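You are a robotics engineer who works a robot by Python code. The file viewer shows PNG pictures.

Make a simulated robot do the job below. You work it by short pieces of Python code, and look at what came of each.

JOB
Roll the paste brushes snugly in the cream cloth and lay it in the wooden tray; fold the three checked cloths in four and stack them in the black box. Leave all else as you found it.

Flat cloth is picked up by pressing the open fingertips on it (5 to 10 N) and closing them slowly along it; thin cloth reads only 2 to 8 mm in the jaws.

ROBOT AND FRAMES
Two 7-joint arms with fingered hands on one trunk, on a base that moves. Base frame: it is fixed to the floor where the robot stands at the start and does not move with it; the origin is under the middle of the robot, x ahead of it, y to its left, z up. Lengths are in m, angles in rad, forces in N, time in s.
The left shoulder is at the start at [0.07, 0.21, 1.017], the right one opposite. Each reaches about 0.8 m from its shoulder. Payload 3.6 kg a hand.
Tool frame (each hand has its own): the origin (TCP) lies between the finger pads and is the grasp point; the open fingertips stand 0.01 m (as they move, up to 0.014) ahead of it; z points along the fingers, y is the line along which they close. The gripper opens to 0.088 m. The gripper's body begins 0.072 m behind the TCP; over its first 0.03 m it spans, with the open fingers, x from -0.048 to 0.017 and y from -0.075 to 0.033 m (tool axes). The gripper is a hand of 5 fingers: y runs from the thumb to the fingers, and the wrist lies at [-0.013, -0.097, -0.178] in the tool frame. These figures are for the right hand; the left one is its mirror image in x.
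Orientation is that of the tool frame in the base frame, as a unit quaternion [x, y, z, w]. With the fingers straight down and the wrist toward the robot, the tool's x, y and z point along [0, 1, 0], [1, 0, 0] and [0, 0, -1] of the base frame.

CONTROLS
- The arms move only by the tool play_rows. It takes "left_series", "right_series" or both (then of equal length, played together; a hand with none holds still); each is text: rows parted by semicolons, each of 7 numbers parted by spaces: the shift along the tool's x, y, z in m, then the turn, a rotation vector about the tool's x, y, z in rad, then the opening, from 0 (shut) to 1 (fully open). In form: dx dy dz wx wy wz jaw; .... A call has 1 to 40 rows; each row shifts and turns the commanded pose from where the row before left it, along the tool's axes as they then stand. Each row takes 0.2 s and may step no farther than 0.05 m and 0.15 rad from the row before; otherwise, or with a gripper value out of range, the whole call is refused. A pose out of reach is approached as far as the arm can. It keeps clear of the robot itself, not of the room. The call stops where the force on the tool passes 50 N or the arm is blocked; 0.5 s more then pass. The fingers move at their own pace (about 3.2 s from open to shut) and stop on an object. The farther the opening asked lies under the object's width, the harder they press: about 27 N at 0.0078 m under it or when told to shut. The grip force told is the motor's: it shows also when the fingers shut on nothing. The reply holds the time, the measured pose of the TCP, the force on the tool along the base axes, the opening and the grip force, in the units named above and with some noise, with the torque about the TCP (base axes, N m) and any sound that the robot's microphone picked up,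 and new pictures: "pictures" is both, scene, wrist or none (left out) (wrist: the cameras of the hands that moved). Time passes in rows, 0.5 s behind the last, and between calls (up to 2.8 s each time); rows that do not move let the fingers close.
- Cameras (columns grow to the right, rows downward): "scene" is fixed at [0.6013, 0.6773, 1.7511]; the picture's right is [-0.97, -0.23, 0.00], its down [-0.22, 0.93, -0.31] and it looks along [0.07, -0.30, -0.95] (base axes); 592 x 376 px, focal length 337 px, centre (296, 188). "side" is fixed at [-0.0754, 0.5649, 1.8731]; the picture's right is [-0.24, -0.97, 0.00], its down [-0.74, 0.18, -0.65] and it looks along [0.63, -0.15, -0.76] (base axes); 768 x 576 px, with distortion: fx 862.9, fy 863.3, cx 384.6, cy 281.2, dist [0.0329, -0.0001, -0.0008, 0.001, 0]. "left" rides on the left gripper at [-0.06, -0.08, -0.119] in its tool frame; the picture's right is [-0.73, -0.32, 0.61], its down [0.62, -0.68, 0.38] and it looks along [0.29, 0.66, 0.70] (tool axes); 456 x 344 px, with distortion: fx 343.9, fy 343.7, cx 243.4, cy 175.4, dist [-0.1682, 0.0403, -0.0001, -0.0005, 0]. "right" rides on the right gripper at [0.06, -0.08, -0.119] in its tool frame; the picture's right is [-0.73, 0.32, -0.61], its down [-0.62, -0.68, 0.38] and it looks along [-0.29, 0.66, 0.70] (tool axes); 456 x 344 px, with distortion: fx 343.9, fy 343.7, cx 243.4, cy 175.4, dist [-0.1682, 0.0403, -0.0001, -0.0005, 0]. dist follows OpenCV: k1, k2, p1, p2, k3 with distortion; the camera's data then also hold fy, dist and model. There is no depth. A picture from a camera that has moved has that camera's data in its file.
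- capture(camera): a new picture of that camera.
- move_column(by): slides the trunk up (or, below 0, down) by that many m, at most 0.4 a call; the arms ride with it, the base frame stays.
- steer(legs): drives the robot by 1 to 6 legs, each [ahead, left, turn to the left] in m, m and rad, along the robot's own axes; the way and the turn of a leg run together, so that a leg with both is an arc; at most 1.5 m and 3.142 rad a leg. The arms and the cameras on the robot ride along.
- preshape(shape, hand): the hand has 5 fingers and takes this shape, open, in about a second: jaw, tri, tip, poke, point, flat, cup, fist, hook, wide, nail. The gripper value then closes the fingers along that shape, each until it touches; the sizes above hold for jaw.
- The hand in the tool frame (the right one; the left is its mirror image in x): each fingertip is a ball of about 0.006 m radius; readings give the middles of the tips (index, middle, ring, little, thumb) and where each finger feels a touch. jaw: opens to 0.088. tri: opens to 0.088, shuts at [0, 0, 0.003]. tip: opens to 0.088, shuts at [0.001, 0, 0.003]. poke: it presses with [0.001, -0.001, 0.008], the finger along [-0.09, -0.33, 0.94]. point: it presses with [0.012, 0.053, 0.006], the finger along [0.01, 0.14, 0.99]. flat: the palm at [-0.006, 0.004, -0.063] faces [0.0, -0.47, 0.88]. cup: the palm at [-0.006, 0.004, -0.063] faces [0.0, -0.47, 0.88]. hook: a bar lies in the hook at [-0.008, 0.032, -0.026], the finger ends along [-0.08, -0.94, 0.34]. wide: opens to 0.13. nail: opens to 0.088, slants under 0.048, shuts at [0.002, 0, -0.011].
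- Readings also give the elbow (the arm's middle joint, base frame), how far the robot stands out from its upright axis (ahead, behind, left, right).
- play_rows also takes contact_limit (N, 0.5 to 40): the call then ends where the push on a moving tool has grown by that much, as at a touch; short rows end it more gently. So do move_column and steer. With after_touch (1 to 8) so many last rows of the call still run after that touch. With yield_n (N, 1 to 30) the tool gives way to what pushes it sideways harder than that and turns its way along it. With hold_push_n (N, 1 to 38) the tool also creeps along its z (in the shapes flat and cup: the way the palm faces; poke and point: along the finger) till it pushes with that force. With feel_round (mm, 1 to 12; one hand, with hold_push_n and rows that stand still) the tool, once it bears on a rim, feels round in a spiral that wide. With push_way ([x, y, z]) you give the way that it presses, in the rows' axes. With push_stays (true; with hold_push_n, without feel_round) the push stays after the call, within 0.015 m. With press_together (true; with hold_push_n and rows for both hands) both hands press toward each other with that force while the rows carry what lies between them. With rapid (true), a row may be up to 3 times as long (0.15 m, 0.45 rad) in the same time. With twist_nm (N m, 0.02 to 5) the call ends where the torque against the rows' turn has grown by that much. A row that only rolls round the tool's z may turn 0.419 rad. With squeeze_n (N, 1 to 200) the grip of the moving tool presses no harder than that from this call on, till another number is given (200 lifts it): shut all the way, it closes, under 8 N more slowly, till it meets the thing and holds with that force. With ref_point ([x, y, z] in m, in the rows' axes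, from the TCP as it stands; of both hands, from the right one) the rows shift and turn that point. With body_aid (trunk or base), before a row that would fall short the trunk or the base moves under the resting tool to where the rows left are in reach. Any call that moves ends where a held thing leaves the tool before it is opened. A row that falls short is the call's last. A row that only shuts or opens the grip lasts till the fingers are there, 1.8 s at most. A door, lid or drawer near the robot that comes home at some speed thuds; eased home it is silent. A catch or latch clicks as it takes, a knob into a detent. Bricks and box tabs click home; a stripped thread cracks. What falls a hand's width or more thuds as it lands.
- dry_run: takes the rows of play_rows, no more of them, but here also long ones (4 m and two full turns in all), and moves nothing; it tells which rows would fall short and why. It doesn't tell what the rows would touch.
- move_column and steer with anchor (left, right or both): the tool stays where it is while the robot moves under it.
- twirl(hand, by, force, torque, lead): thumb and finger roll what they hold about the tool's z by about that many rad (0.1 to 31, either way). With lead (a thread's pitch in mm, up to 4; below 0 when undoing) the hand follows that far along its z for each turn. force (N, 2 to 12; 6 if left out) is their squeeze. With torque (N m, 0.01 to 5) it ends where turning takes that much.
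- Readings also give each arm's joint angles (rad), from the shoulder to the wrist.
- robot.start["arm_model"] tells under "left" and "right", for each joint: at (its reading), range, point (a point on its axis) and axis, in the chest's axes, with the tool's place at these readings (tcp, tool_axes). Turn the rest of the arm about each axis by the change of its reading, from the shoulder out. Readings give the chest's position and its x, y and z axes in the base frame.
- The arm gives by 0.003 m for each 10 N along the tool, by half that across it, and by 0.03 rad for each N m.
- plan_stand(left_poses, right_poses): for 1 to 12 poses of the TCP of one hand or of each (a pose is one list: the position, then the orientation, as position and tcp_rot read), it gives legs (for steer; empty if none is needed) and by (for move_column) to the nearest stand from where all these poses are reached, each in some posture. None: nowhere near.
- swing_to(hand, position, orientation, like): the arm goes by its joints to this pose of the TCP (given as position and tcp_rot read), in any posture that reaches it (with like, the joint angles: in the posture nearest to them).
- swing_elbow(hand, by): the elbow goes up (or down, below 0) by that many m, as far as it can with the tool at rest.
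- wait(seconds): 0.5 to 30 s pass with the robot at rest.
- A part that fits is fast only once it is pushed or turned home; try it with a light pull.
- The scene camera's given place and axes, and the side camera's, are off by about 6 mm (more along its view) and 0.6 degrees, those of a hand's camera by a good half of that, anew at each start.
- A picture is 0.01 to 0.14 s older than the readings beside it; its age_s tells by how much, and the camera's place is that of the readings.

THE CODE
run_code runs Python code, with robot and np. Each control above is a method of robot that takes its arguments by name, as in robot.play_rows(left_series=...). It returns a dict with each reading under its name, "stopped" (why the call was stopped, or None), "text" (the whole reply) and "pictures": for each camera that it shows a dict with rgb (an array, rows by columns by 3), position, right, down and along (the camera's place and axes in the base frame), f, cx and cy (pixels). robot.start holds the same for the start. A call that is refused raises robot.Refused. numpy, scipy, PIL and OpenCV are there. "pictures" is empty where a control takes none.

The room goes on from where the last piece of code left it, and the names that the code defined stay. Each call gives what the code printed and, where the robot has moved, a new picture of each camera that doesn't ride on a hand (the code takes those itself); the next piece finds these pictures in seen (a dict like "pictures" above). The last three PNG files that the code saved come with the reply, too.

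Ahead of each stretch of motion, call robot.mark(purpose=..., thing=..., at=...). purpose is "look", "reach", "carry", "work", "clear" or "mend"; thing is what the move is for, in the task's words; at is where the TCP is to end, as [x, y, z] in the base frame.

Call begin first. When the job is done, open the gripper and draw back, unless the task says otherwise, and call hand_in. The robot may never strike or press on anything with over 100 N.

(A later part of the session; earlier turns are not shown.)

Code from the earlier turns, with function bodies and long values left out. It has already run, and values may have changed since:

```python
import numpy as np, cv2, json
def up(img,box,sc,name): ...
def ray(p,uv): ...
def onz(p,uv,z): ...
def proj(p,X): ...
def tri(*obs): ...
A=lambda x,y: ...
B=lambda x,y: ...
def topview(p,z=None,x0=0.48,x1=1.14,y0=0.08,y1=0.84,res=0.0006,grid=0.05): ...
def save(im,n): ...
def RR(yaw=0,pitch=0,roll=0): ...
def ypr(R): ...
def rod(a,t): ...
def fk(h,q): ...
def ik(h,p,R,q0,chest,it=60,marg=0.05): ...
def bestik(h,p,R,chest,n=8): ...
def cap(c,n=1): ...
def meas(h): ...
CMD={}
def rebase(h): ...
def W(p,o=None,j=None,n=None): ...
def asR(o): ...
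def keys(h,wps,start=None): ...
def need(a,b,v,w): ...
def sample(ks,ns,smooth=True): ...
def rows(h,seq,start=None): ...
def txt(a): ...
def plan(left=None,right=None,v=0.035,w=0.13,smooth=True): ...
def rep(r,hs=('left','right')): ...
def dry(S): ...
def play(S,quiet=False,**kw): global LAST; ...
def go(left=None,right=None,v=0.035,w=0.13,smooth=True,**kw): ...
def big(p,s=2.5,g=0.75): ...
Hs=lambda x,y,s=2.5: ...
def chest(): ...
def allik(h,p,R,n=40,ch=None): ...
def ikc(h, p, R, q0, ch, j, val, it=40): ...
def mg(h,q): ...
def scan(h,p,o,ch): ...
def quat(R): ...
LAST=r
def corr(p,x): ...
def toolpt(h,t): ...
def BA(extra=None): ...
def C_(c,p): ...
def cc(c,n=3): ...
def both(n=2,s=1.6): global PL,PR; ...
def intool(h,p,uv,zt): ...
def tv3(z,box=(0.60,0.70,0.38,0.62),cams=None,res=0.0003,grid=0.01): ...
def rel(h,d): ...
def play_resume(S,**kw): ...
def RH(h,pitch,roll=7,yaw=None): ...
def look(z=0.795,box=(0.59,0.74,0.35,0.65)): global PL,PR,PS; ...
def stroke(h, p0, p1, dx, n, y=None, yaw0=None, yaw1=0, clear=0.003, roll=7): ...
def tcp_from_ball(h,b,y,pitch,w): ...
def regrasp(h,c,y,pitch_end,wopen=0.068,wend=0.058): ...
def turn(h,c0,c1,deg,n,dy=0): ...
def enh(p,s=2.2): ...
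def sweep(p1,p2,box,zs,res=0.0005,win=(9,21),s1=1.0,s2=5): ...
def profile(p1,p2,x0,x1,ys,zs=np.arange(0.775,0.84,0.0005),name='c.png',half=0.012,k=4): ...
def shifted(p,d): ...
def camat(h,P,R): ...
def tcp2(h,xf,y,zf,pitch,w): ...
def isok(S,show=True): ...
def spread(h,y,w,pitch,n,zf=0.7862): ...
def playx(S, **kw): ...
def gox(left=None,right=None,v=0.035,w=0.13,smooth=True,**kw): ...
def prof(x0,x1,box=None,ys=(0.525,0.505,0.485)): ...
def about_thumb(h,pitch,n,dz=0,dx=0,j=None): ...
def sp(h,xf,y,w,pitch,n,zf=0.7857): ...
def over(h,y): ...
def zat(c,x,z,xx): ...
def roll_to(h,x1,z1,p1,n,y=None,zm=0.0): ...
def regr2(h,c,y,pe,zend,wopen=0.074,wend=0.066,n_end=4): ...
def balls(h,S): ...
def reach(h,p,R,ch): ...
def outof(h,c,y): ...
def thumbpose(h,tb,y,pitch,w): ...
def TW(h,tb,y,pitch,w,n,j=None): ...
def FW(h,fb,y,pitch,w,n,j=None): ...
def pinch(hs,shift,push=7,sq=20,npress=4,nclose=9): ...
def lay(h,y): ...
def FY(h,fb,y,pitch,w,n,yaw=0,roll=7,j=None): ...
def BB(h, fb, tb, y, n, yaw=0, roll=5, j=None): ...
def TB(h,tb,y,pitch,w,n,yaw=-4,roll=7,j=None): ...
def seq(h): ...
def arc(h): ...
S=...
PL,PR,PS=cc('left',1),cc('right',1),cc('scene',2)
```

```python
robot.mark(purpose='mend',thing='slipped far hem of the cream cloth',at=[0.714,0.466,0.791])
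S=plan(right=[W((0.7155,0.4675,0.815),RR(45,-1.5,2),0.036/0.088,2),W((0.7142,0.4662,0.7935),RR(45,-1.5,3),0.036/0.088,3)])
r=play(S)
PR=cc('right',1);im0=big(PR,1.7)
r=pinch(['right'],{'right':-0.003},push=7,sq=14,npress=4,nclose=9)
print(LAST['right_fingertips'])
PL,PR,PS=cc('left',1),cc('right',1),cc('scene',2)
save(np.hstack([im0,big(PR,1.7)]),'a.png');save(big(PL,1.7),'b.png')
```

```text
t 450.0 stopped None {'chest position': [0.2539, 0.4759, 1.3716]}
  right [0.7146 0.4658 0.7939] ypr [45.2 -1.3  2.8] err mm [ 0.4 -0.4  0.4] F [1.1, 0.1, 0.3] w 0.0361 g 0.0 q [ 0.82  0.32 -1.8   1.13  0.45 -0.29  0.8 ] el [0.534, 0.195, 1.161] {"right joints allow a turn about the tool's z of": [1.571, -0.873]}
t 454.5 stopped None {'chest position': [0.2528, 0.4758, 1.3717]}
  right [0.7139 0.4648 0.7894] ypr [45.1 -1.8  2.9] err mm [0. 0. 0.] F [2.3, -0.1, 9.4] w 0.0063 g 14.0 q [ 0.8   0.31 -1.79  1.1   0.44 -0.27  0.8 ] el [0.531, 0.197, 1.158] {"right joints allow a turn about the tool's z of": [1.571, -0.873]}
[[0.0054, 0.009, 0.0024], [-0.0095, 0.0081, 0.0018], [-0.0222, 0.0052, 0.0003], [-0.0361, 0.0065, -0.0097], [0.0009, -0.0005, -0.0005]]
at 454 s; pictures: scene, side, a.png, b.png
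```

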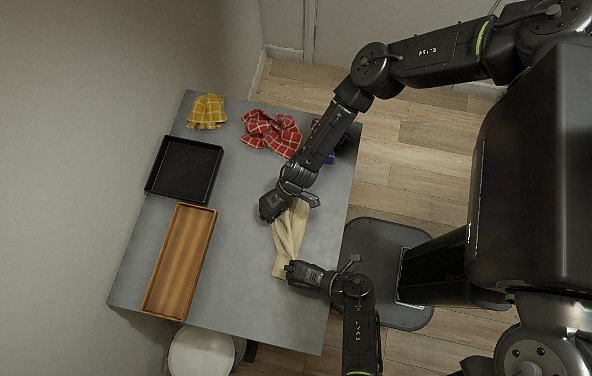

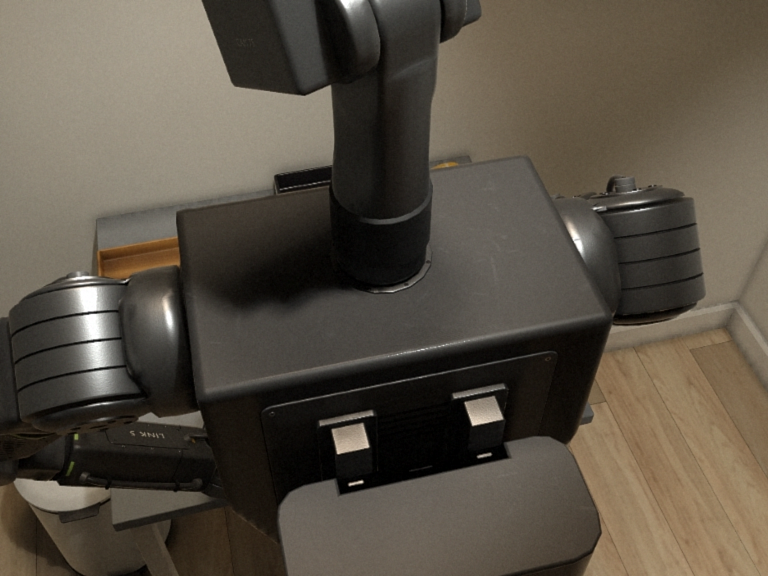

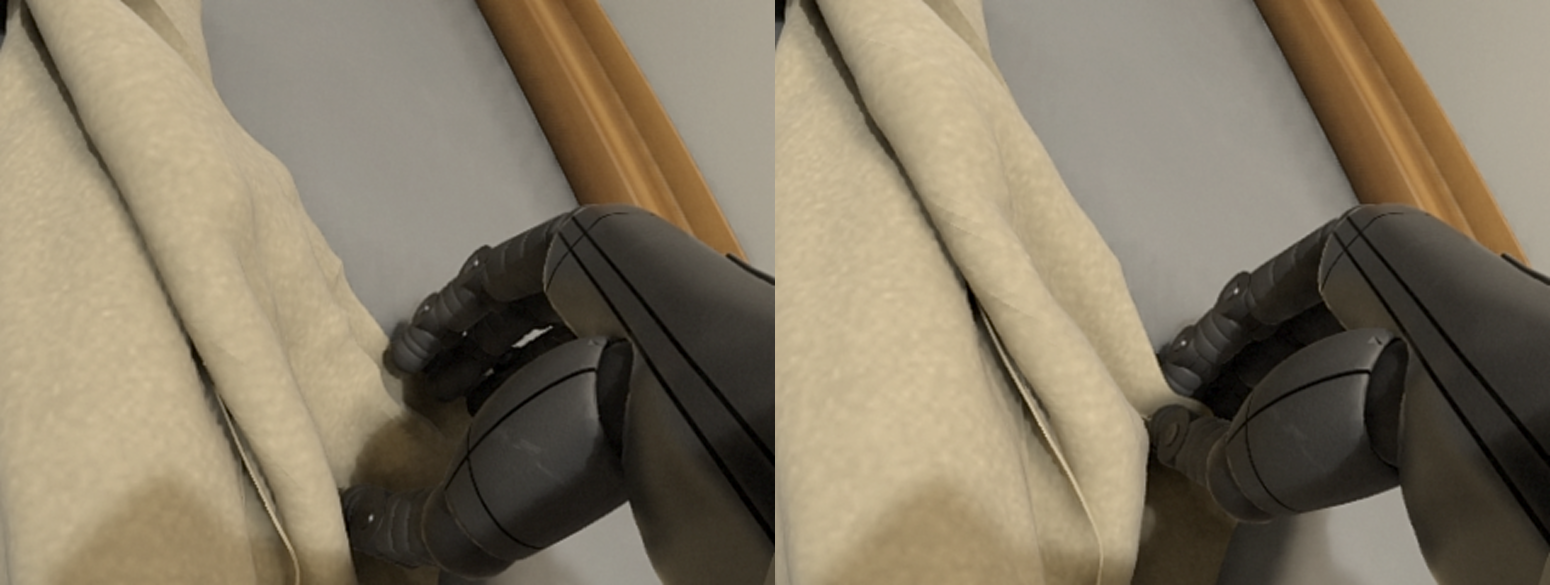

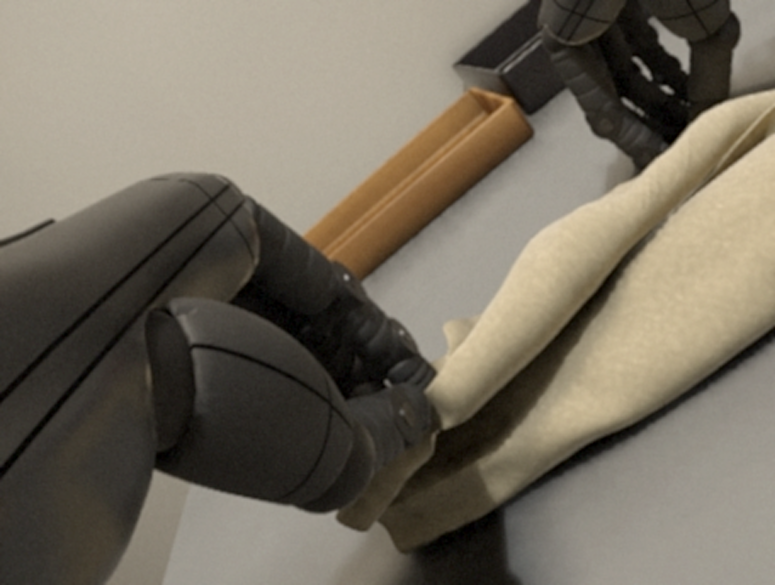

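```python
robot.mark(purpose='work',thing='cream cloth: wrap the far flap over the brushes',at=[0.608,0.433,0.830])
S=plan(right=[W((0.713,0.464,0.803),RR(44,-2,3),0,2),W((0.708,0.458,0.826),RR(38,-5,3),0,3),W((0.688,0.448,0.849),RR(26,-10,3),0,3),W((0.650,0.437,0.852),RR(11,-17,4),0,4),W((0.609,0.434,0.830),RR(-4,-24,4),0,4)])
print(isok(S))
r=play(S)
print(LAST['right_fingertips'])
look(0.805,(0.57,0.73,0.35,0.67))
```

```text
True
t 458.3 stopped None {'chest position': [0.2525, 0.476, 1.3712]}
  right [0.6068 0.4341 0.8273] ypr [ -3.9 -23.7   4. ] err mm [-2.2  0.1 -2.7] F [0.9, -1.2, 0.8] w 0.0053 g 13.9 q [-0.02  0.36 -1.15  1.56 -1.03 -1.03  1.75] el [0.326, 0.183, 1.074] {"right joints allow a turn about the tool's z of": [1.047, -2.269]}
[[0.0054, 0.009, 0.0024], [-0.009, 0.0075, 0.002], [-0.0222, 0.0052, 0.0003], [-0.0357, 0.0062, -0.0099], [0.0009, -0.0005, -0.0005]]
at 458 s; pictures: scene, side, a.png, b.png
```

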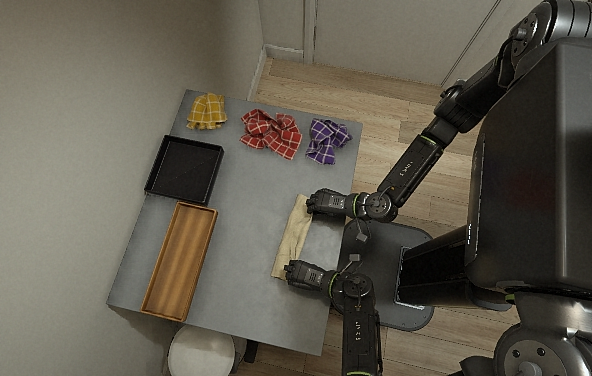

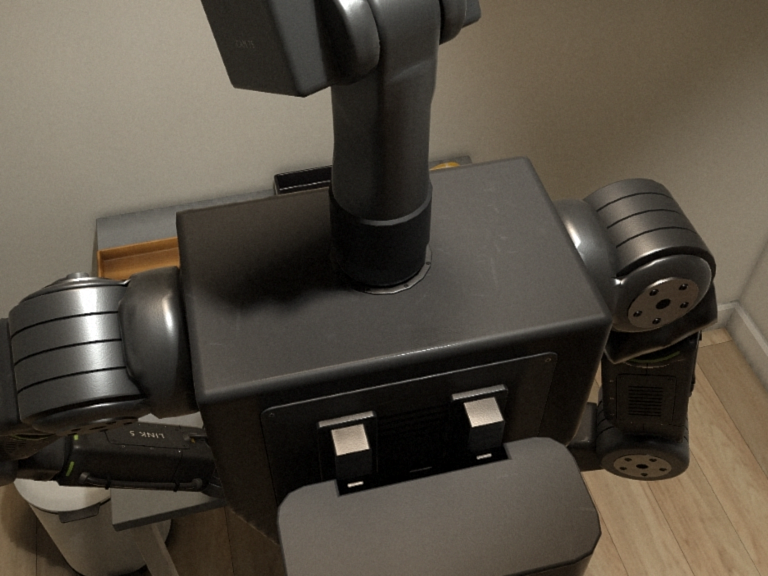

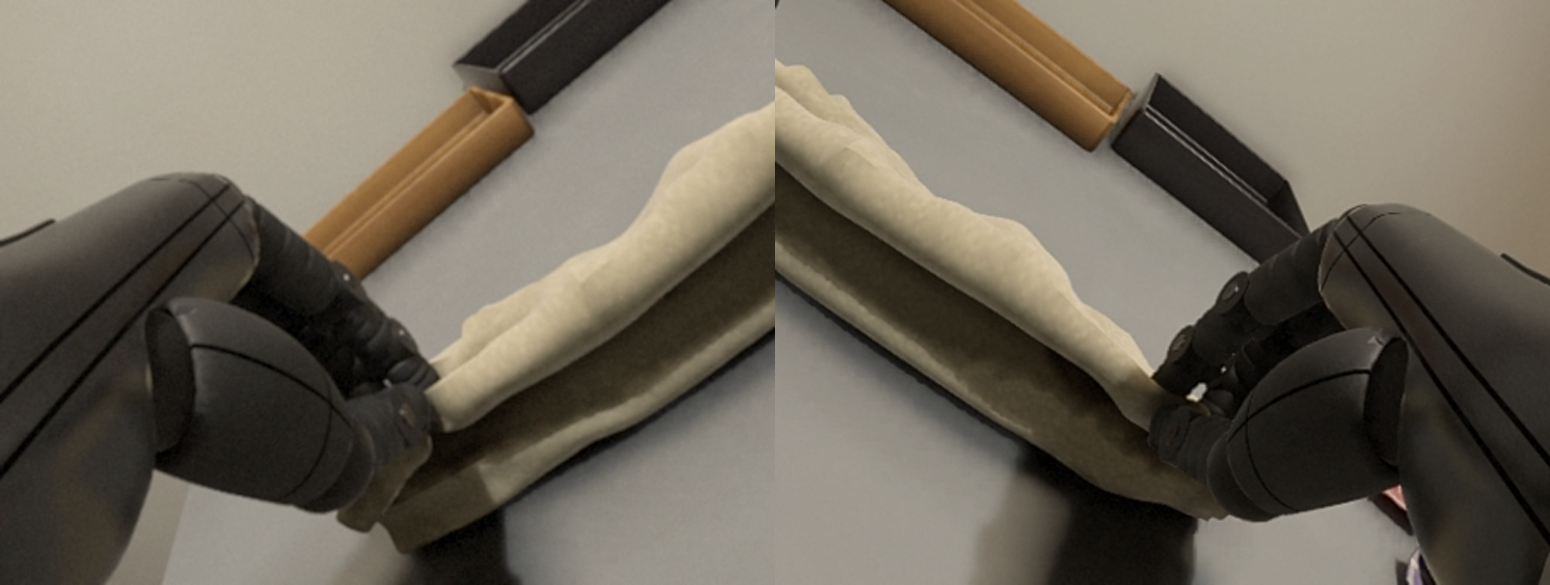

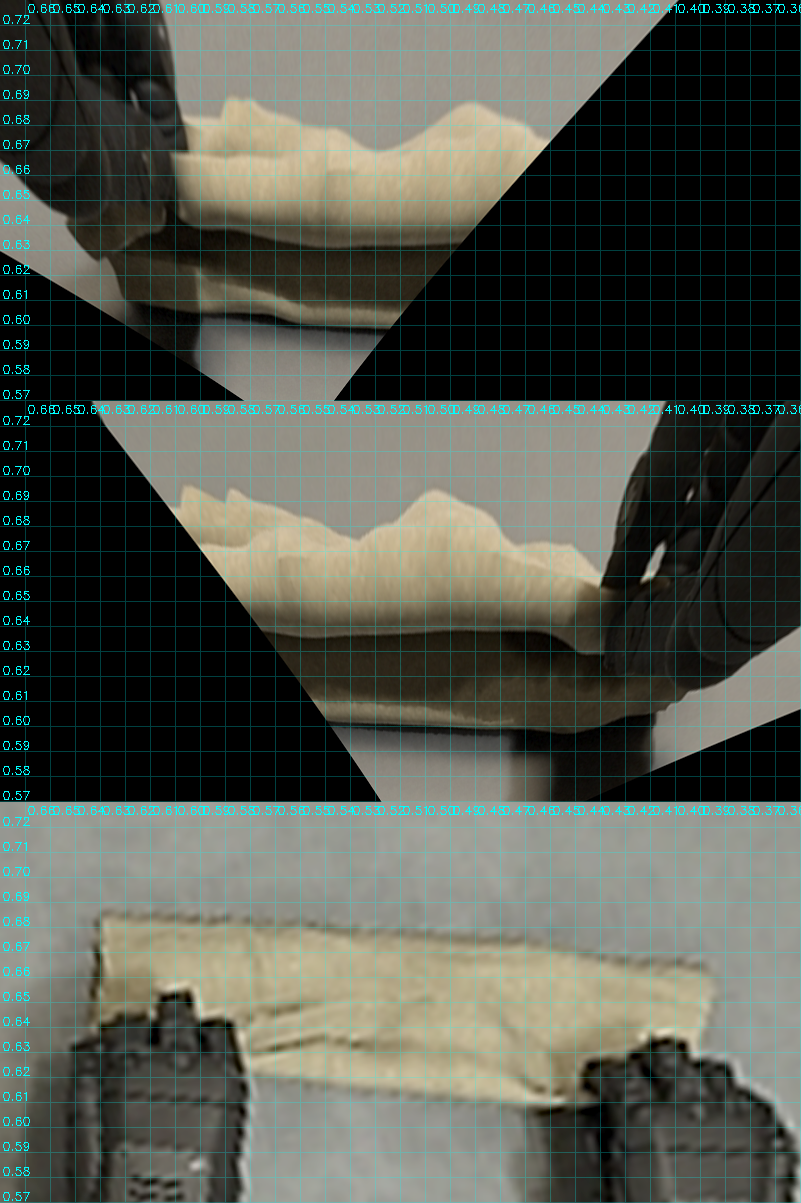

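```python
rebase('right')
robot.mark(purpose='work',thing='cream cloth: draw the wrap snug',at=[0.610,0.595,0.805])
S=plan(left=[W((0.613,0.595,0.817),RH('left',-27,4,-4),0,3),W((0.609,0.595,0.805),RH('left',-29,4,-4),0,3)],right=[W((0.598,0.4345,0.816),RH('right',-27,4,-4),0,3),W((0.594,0.4345,0.805),RH('right',-29,4,-4),0,3)])
print(isok(S))
r=play(S)
look(0.800,(0.57,0.73,0.35,0.67))
```

```text
True
t 460.2 stopped None {'chest position': [0.2524, 0.476, 1.3712]}
  left [0.6092 0.5945 0.8052] ypr [ -4.  -28.7  -4.1] err mm [ 0.2 -0.5  0.2] F [3.0, 0.5, -1.0] w 0.0027 g 19.9 q [ 0.41  0.6  -1.8   1.51 -0.98 -1.18  2.26] el [0.423, 0.836, 1.122] {"left joints allow a turn about the tool's z of": [2.269, -2.094]}
  right [0.5946 0.434  0.8043] ypr [ -3.9 -29.1   3.7] err mm [ 0.6 -0.5 -0.7] F [0.5, -2.1, 1.4] w 0.0053 g 14.1 q [-0.03  0.31 -1.19  1.39 -1.25 -1.05  1.96] el [0.321, 0.197, 1.071] {"right joints allow a turn about the tool's z of": [1.222, -2.269]}
at 460 s; pictures: scene, side, a.png, b.png
```

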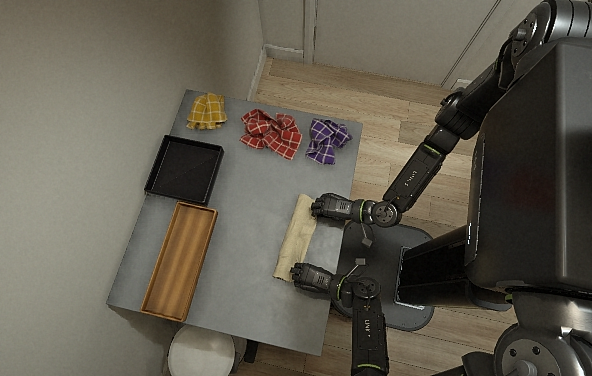

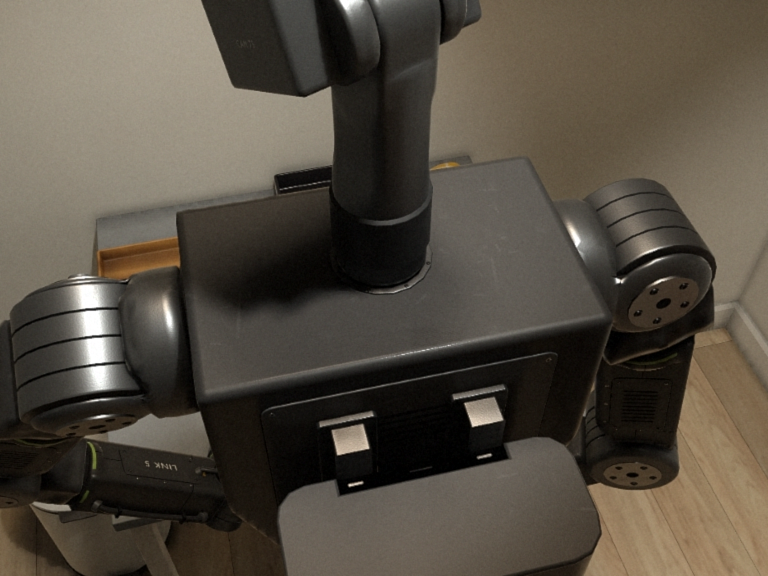

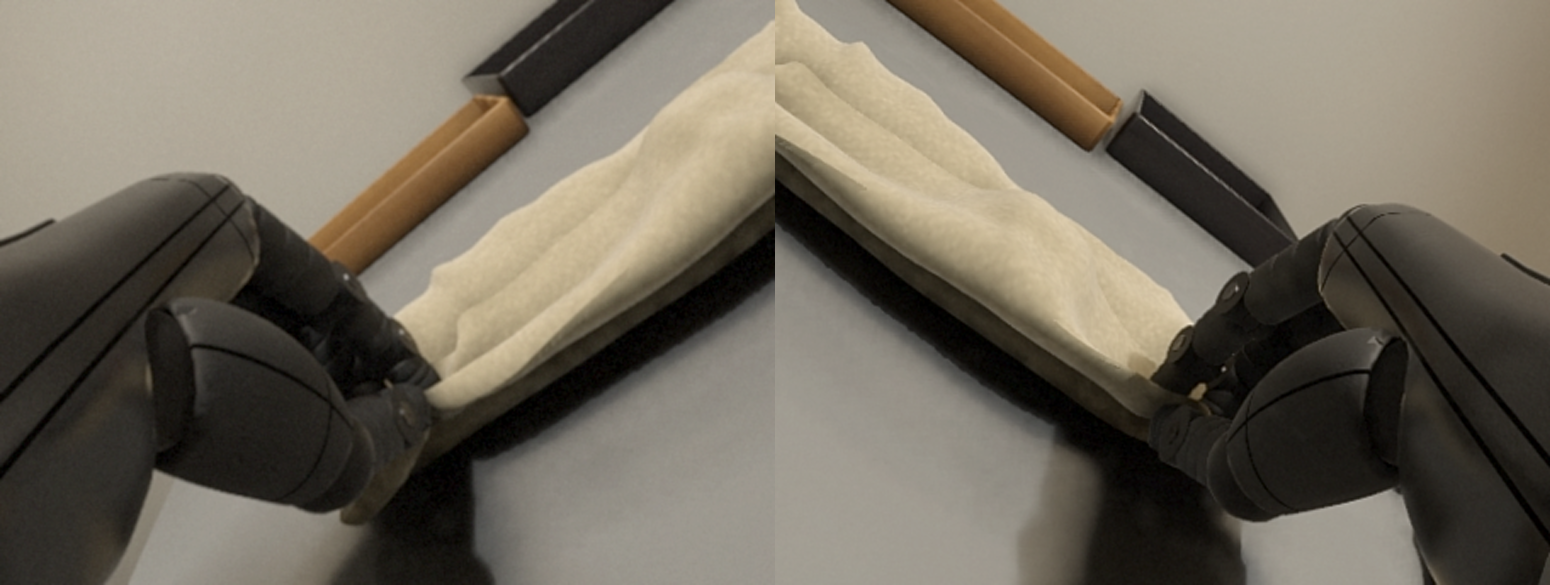

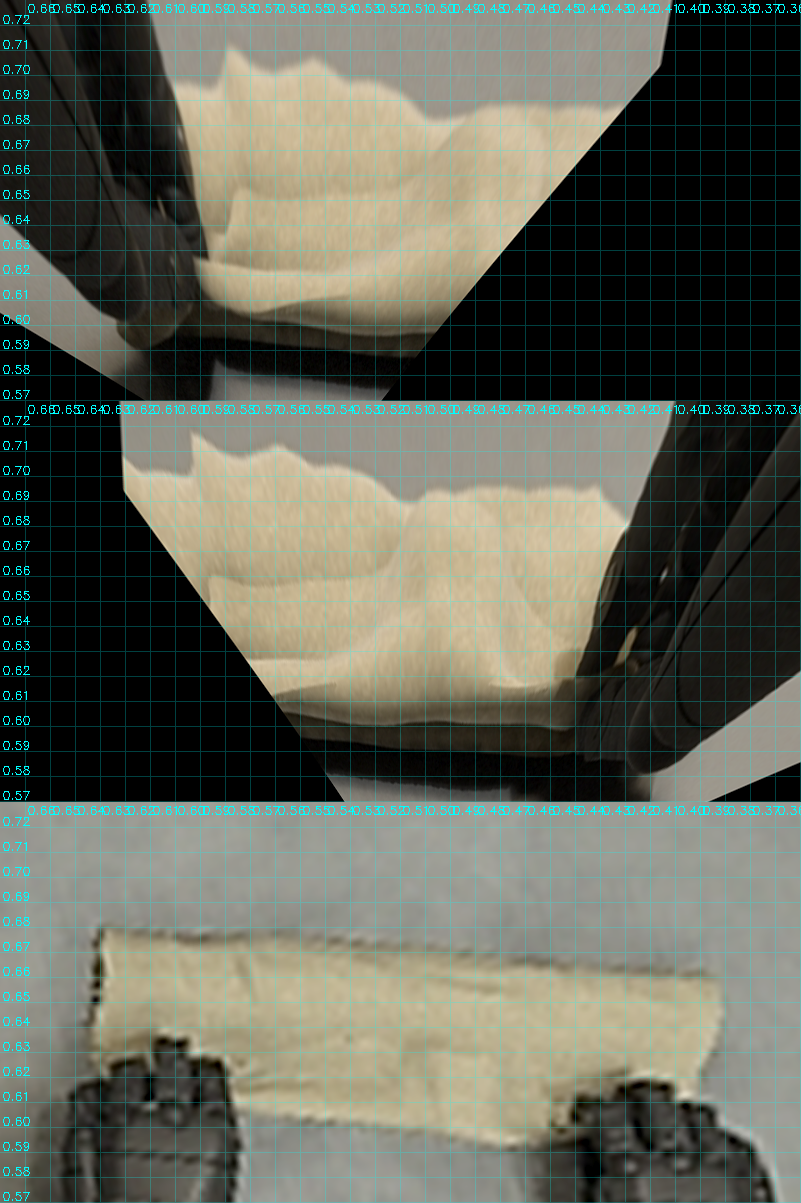

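```python
robot.mark(purpose='work',thing='cream cloth: lay the tail down behind the roll',at=[0.625,0.58,0.845])
def seq(h):
    P,R=CMD[h];y=P[1];y2=0.575 if h=='left' else 0.448
    Q=RH(h,-24,4,-4);P1=P+[-0.001,0,-0.0075]
    dx=0 if h=='left' else -0.012
    return [W(P1,Q,0,2),W(P1+[-0.003,0,0.003],Q,0.018/0.088,4),W(P1+[-0.010,0,0.030],RH(h,-12,5,-4),0.026/0.088,3),W((0.615+dx,y2,0.845),RH(h,18,7,-4),0.030/0.088,5)]
S=plan(left=seq('left'),right=seq('right'))
balls('left',S)
print(isok(S))
r=playx(S)
look(0.800,(0.56,0.70,0.35,0.67))
```

```text
[0.616 0.8  ] [0.604 0.794] -27
[0.615 0.797] [0.603 0.792] -24
[0.617 0.799] [0.601 0.791] -24
[0.618 0.8  ] [0.598 0.791] -24
[0.619 0.802] [0.595 0.791] -24
[0.62  0.804] [0.592 0.791] -24
[0.619 0.81 ] [0.588 0.798] -20
[0.618 0.821] [0.583 0.811] -16
[0.618 0.829] [0.58  0.821] -12
[0.619 0.832] [0.579 0.828] -6
[0.621 0.834] [0.58  0.834] 0
[0.624 0.836] [0.583 0.841] 6
[0.629 0.837] [0.588 0.845] 12
[0.634 0.836] [0.594 0.849] 18
True
t 463.9 stopped None {'chest position': [0.2533, 0.4759, 1.3718]}
  left [0.6143 0.5751 0.8456] ypr [-3.7 18.  -6.9] err mm [-0.7  0.1  0.6] F [-1.5, 0.0, -0.3] w 0.0298 g 0.0 q [ 0.83  0.67 -1.8   1.78  0.41 -0.95  1.56] el [0.509, 0.853, 1.193] {"left joints allow a turn about the tool's z of": [1.047, -2.269]}
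  right [0.6033 0.4475 0.8451] ypr [-4.4 17.8  6.8] err mm [ 0.3 -0.5  0.1] F [0.8, 1.3, -1.0] w 0.0309 g 0.1 q [ 0.18  0.34 -0.98  1.71  0.08 -1.28  1.14] el [0.387, 0.184, 1.082] {"right joints allow a turn about the tool's z of": [0.175, -2.618]}
at 464 s; pictures: scene, side, a.png, b.png
```

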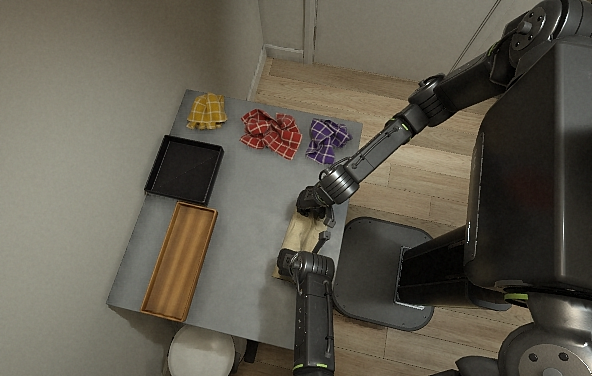

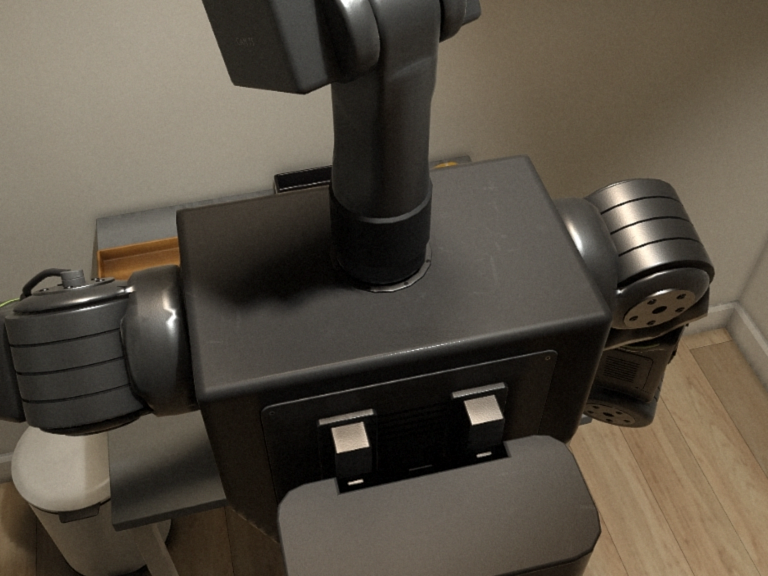

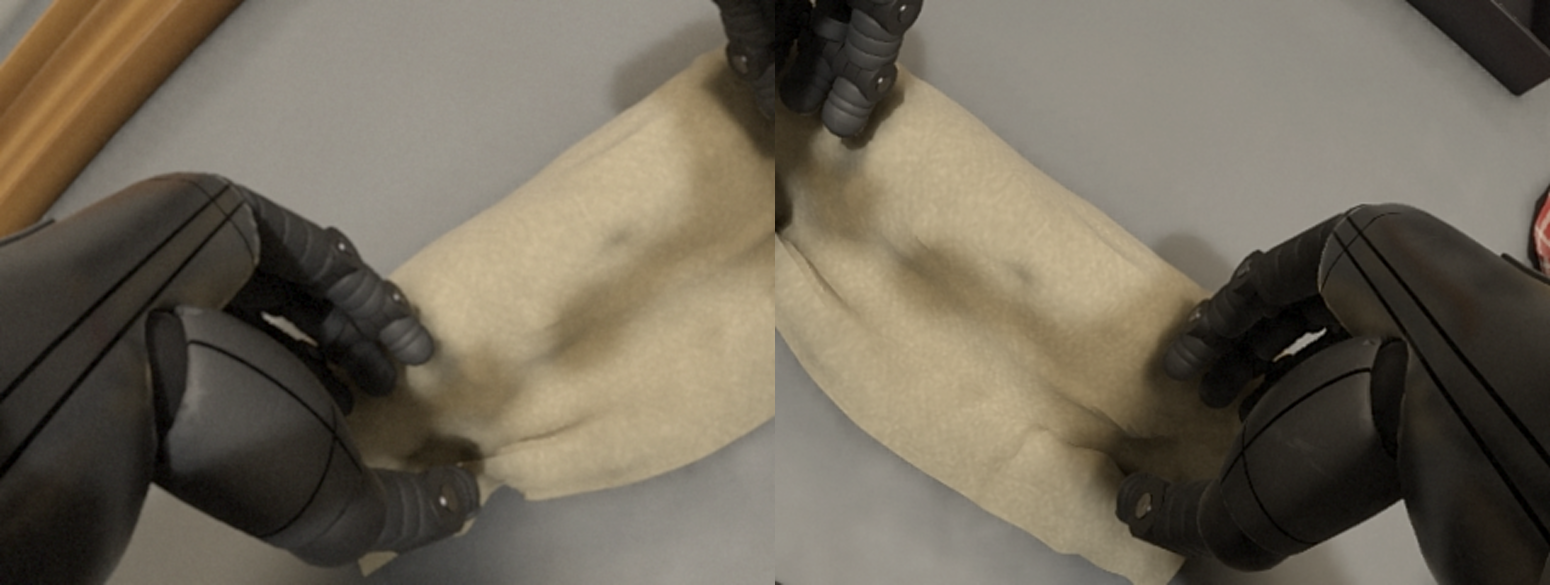

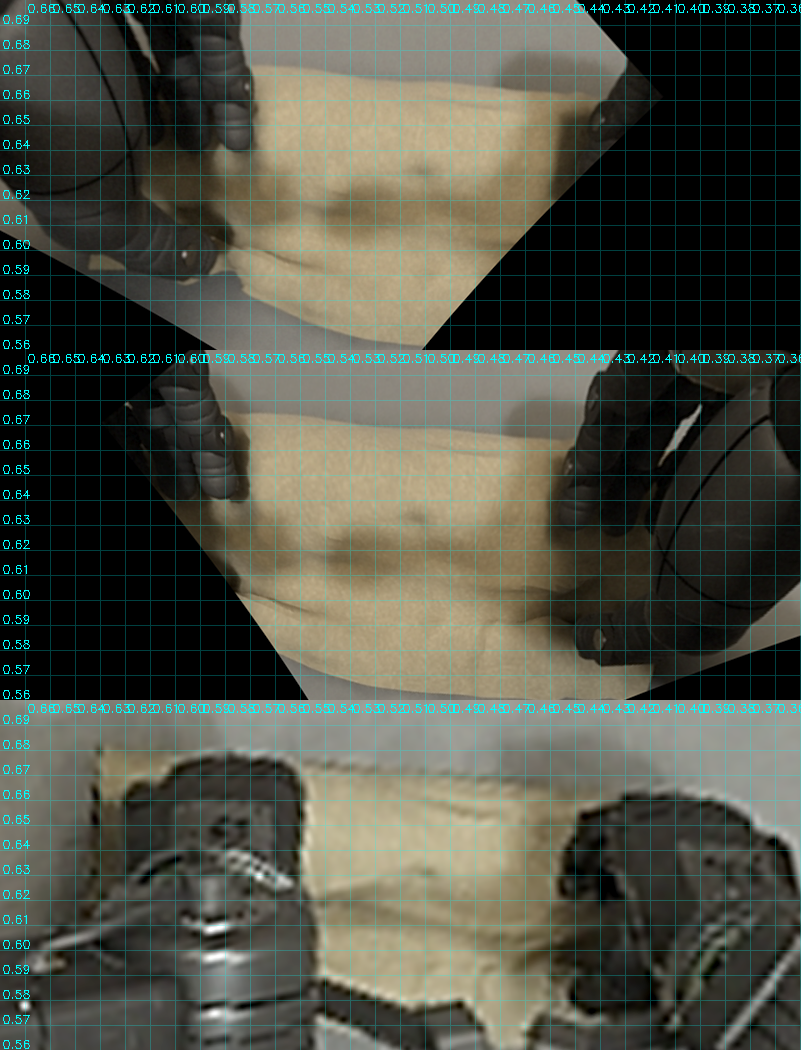

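```python
print(chest())
for cz in (1.37,1.30,1.25,1.20):
    c=np.array([0.2533,0.4759,cz])
    try:
        print(cz,[reach('left',np.array(p),RH('left',pt,0,yw),c) for p,pt,yw in [((0.645,0.513,0.794),0,-4),((0.98,0.641,0.85),-15,0),((0.98,0.641,0.85),0,0),((0.93,0.641,0.80),0,0)]])
    except Exception as e: print(e)
```

```text
[0.2533 0.4759 1.3718]
1.37 ['0.36/q4=1.5', 'X41', 'X56', 'X44']
1.3 ['0.19/q4=1.8', 'X2', 'X34', 'X5']
1.25 ['0.12/q4=1.9', '0.70/q4=0.7', 'X4', '0.68/q4=0.7']
1.2 ['0.10/q4=2.1', '0.80/q4=1.0', '0.57/q4=0.6', '0.76/q4=0.9']
at 464 s; pictures: none, as the robot has not moved
```

```python
robot.mark(purpose='reach',thing='rolled brushes in the cream cloth',at=[0.649,0.513,0.835])
S=plan(left=[W((0.630,0.560,0.850),RH('left',10,4,-4),0.045/0.088,3),W((0.650,0.513,0.838),RH('left',0,1,-4.5),0.050/0.088,5)],
       right=[W((0.615,0.385,0.885),RR(-4,10,4),0.036/0.088,3),W((0.640,0.270,0.930),RR(0,0,0),0.036/0.088,5)])
print(isok(S))
r=play(S)
r=robot.move_column(by=-0.15,anchor='both');LAST=r;rep(r,['left','right']);rebase('left');rebase('right')
look(0.800,(0.54,0.70,0.35,0.67))
```

```text
True
t 466.1 stopped None {'chest position': [0.2534, 0.4745, 1.3715]}
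  left [0.6496 0.5122 0.8382] ypr [-4.6  0.1 -0.8] err mm [-0.4 -0.8  0.2] F [0.3, 0.2, -0.3] w 0.0487 g 0.1 q [ 0.74  0.44 -1.79  1.65 -0.01 -1.14  1.72] el [0.514, 0.791, 1.155] {"left joints allow a turn about the tool's z of": [6.109, -0.349]}
  right [0.64   0.2694 0.93  ] ypr [-0.2 -0.1  0.1] err mm [ 0.  -0.6  0. ] F [0.5, 0.4, -0.9] w 0.0363 g 0.0 q [ 0.08  0.89 -0.82  2.12  0.06 -1.1   1.1 ] el [0.354, 0.039, 1.165] {"right joints allow a turn about the tool's z of": [0.349, -4.538]}
t 468.9 stopped None {'chest position': [0.2535, 0.4745, 1.2222]}
  left [0.6497 0.5119 0.8389] ypr [-4.6  0.  -0.9] err mm [-0.3 -1.1  0.9] F [-0.2, -0.5, -0.6] w 0.0489 g 0.0 q [ 1.17  0.53 -1.91  2.12  0.32 -1.42  1.8 ] el [0.575, 0.814, 1.104] {}
  right [0.6399 0.2685 0.9305] ypr [-0.3 -0.2  0. ] err mm [-0.1 -1.5  0.5] F [0.8, -0.3, 0.0] w 0.0363 g 0.1 q [ 0.52  1.13 -0.94  2.49  0.44 -1.41  1.22] el [0.408, -0.004, 1.099] {}
at 469 s; pictures: scene, side, a.png, b.png
```

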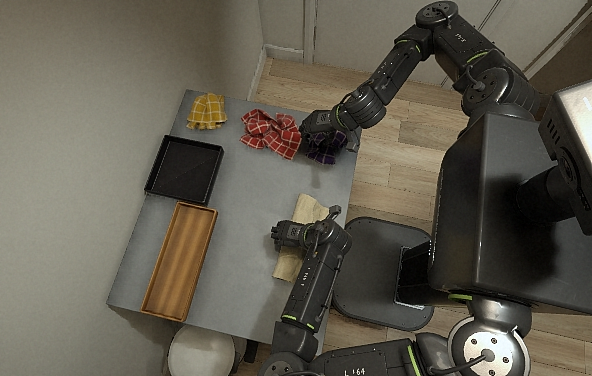

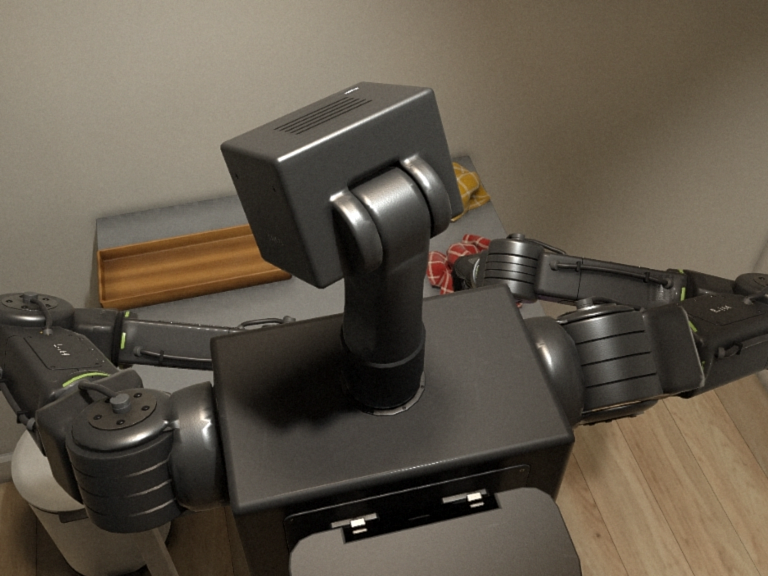

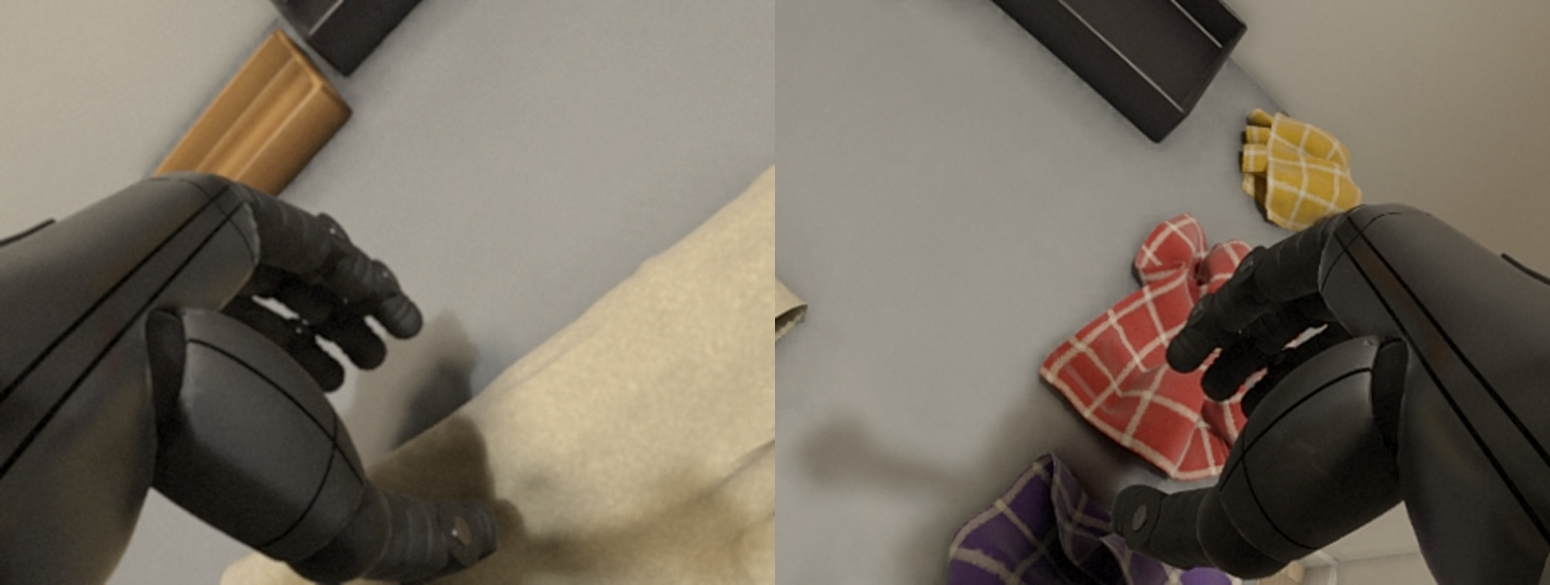

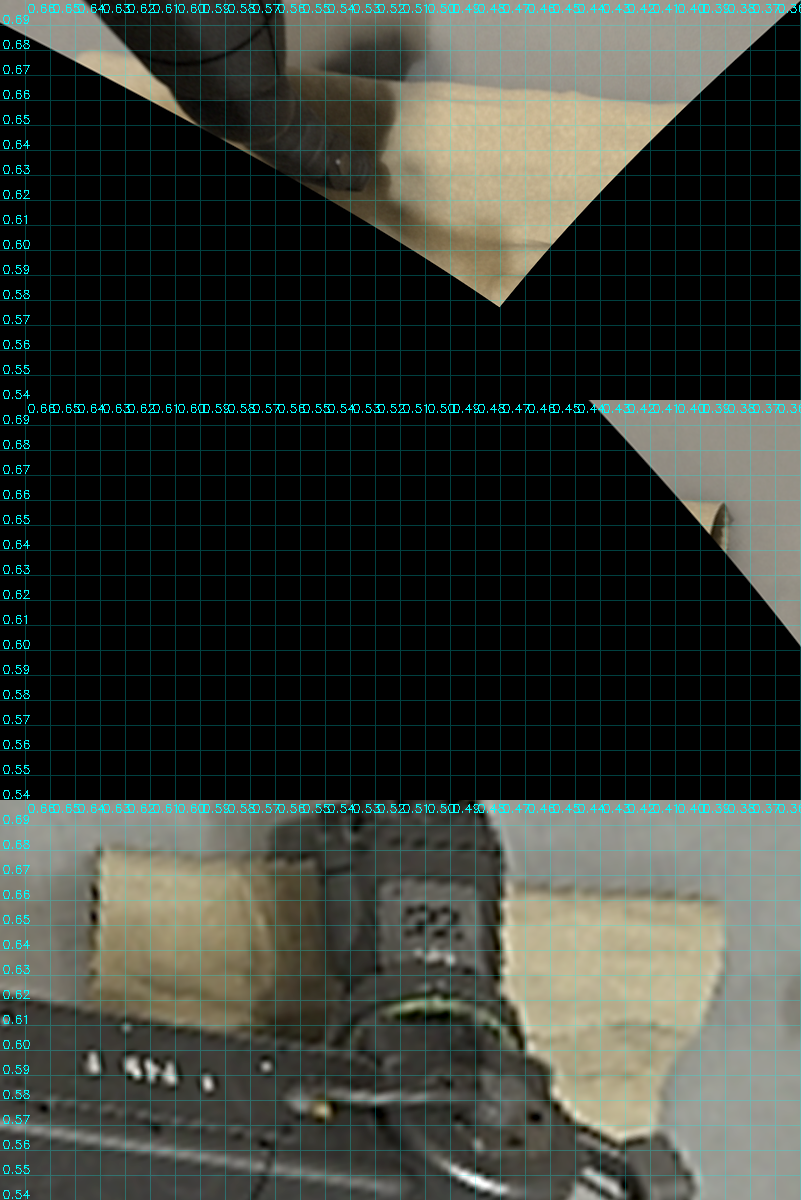

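```python
robot.mark(purpose='reach',thing='rolled brushes in the cream cloth',at=[0.646,0.513,0.794])
k=dict(yaw=-4.5,roll=1)
S=plan(left=[TB('left',(0.618,0.817),0.515,0,0.050,2,**k),TB('left',(0.6125,0.802),0.515,-0.5,0.054,3,**k),TB('left',(0.6135,0.7905),0.515,-0.5,0.053,3,**k)])
balls('left',S);print(isok(S))
r=playx(S)
P,R=CMD['left']
r=playx({'left':[(P,R,0.047/0.088),(P,R,0.040/0.088),(P,R,0.030/0.088)]+[(P,R,0.028/0.088)]*5},squeeze_n=5)
print(LAST['left_fingertips'],LAST.get('left_touch'))
PL,PS=cc('left',1),cc('scene',1)
save(big(PL,2),'a.png');save(tv3(0.8,(0.54,0.70,0.35,0.67),cams=(PL,PS),res=0.0004),'b.png')
```

```text
[0.681 0.825] [0.618 0.825] 0
[0.681 0.817] [0.618 0.817] 0
[0.68  0.811] [0.616 0.811] 0
[0.679 0.807] [0.614 0.806] 0
[0.679 0.803] [0.612 0.802] 0
[0.679 0.798] [0.613 0.798] 0
[0.679 0.795] [0.613 0.794] 0
[0.679 0.791] [0.614 0.791] 0
True
t 471.6 stopped None {'chest position': [0.2534, 0.4744, 1.2226]}
  left [0.6464 0.5128 0.7926] ypr [-4.1 -0.4 -1.1] err mm [ 0.   0.3 -1.2] F [-0.2, 0.2, 0.1] w 0.0529 g 0.0 q [ 1.08  0.5  -1.96  2.01  0.2  -1.35  1.84] el [0.566, 0.807, 1.08] {"left joints allow a turn about the tool's z of": [1.571, -1.047]}
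t 473.6 stopped None {'chest position': [0.2535, 0.4744, 1.2226]}
  left [0.6466 0.5132 0.7925] ypr [-4.1 -0.4 -1.1] err mm [ 0.2  0.7 -1.3] F [-0.2, 0.1, -0.1] w 0.0399 g 5.2 q [ 1.08  0.5  -1.96  2.01  0.2  -1.35  1.84] el [0.566, 0.807, 1.08] {'left_mean force': [-0.28, 0.05, 0.15], "left joints allow a turn about the tool's z of": [1.571, -1.047]}
[[-0.0057, 0.026, 0.0024], [0.0083, 0.0246, 0.0021], [0.0228, 0.0239, 0.001], [0.0351, 0.022, -0.0102], [-0.0013, -0.0284, 0.0031]] None
at 474 s; pictures: scene, side, a.png, b.png
```

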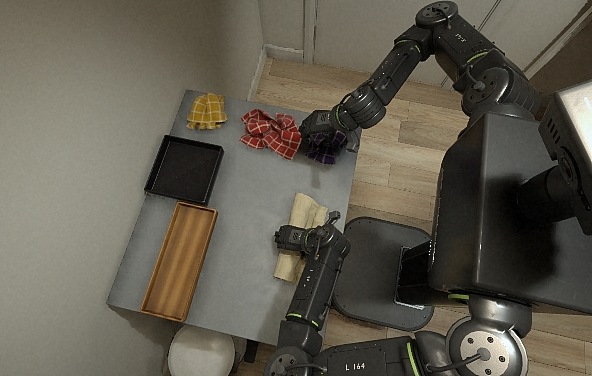

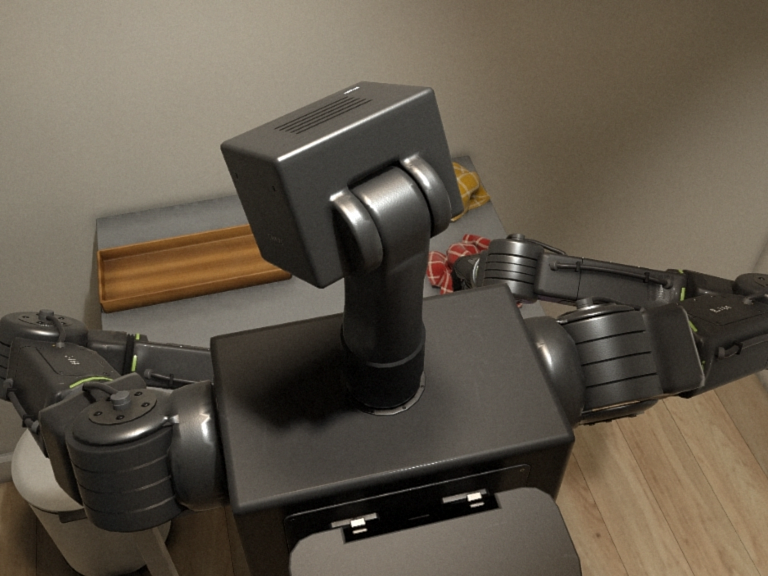

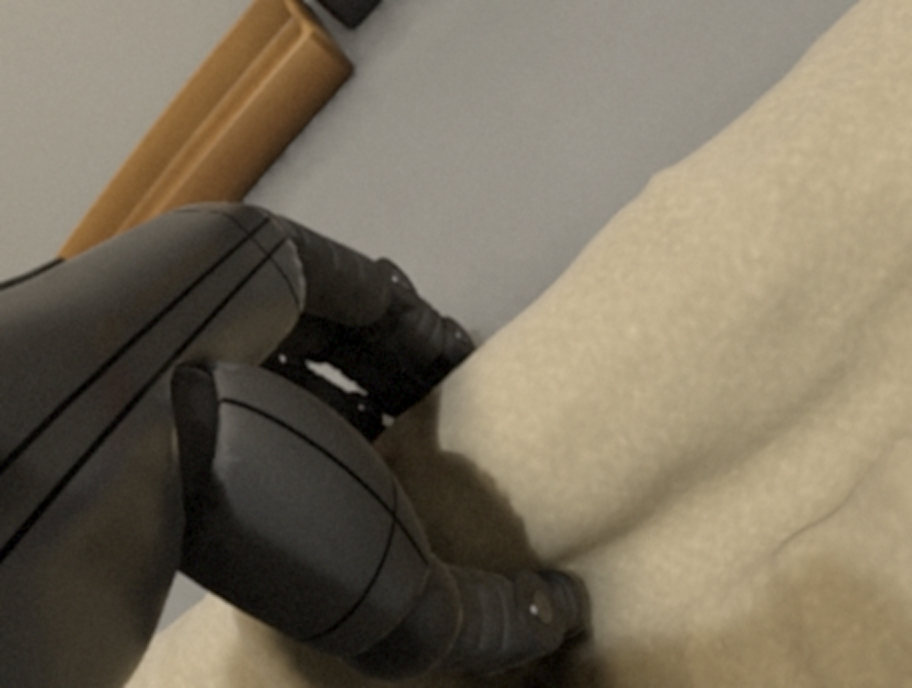

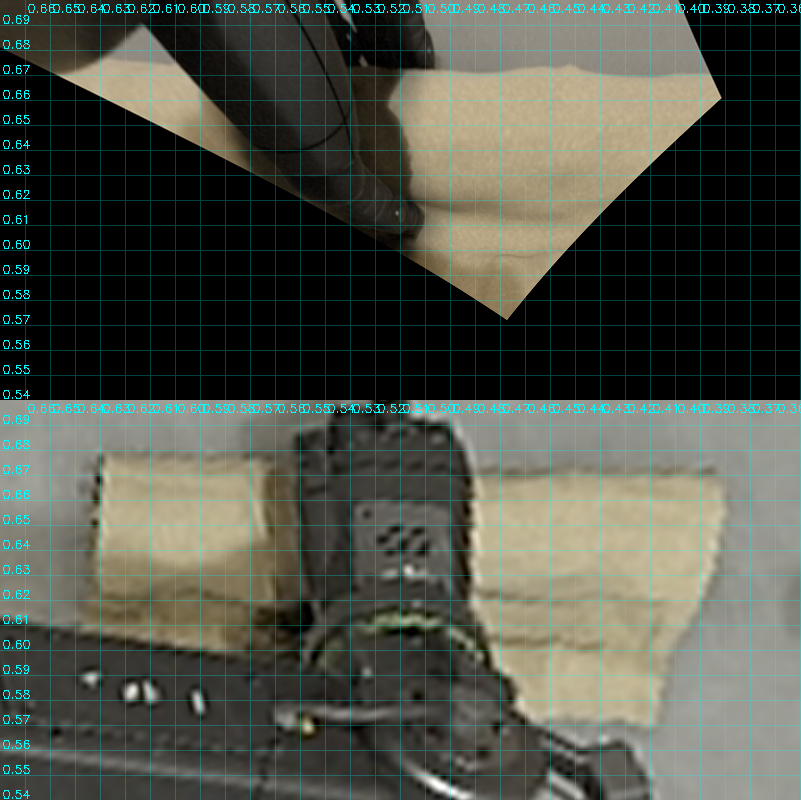

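```python
robot.mark(purpose='carry',thing='rolled brushes to the wooden tray',at=[0.68,0.525,0.88])
P,R=CMD['left'];j=0.028/0.088
S=plan(left=[W(P+[0,0,0.008],R,j,2),W(P+[0.002,0,0.040],R,j,4),W((0.675,0.523,0.880),RH('left',-2,1,-3),j,5)])
print(isok(S))
r=play(S)
print(LAST['left_fingertips'],LAST.get('left_touch'))
PL,PS,PD=cc('left',1),cc('scene',2),cc('side',1)
save(big(PL,2),'a.png');save(topview(PS,0.88,0.54,0.76,0.35,0.70,0.0004,0.02),'b.png')
save(np.hstack([topview(PS,0.812,0.85,1.03,0.46,0.83,0.0005,0.02),topview(PD,0.812,0.85,1.03,0.46,0.83,0.0005,0.02)]),'c.png')
```

```text
True
t 476.4 stopped None {'chest position': [0.2537, 0.4744, 1.2222]}
  left [0.6751 0.5237 0.8789] ypr [-2.7 -2.  -1.1] err mm [ 0.1  0.7 -1.1] F [0.0, -0.5, -1.6] w 0.0399 g 4.4 q [ 1.43  0.52 -2.05  2.17  0.44 -1.36  1.93] el [0.598, 0.812, 1.17] {"left joints allow a turn about the tool's z of": [1.222, -1.222]}
[[-0.0057, 0.026, 0.0024], [0.0083, 0.0246, 0.0021], [0.0228, 0.0239, 0.001], [0.0351, 0.022, -0.0102], [-0.0013, -0.0284, 0.0031]] None
at 476 s; pictures: scene, side, a.png, b.png, c.png
```

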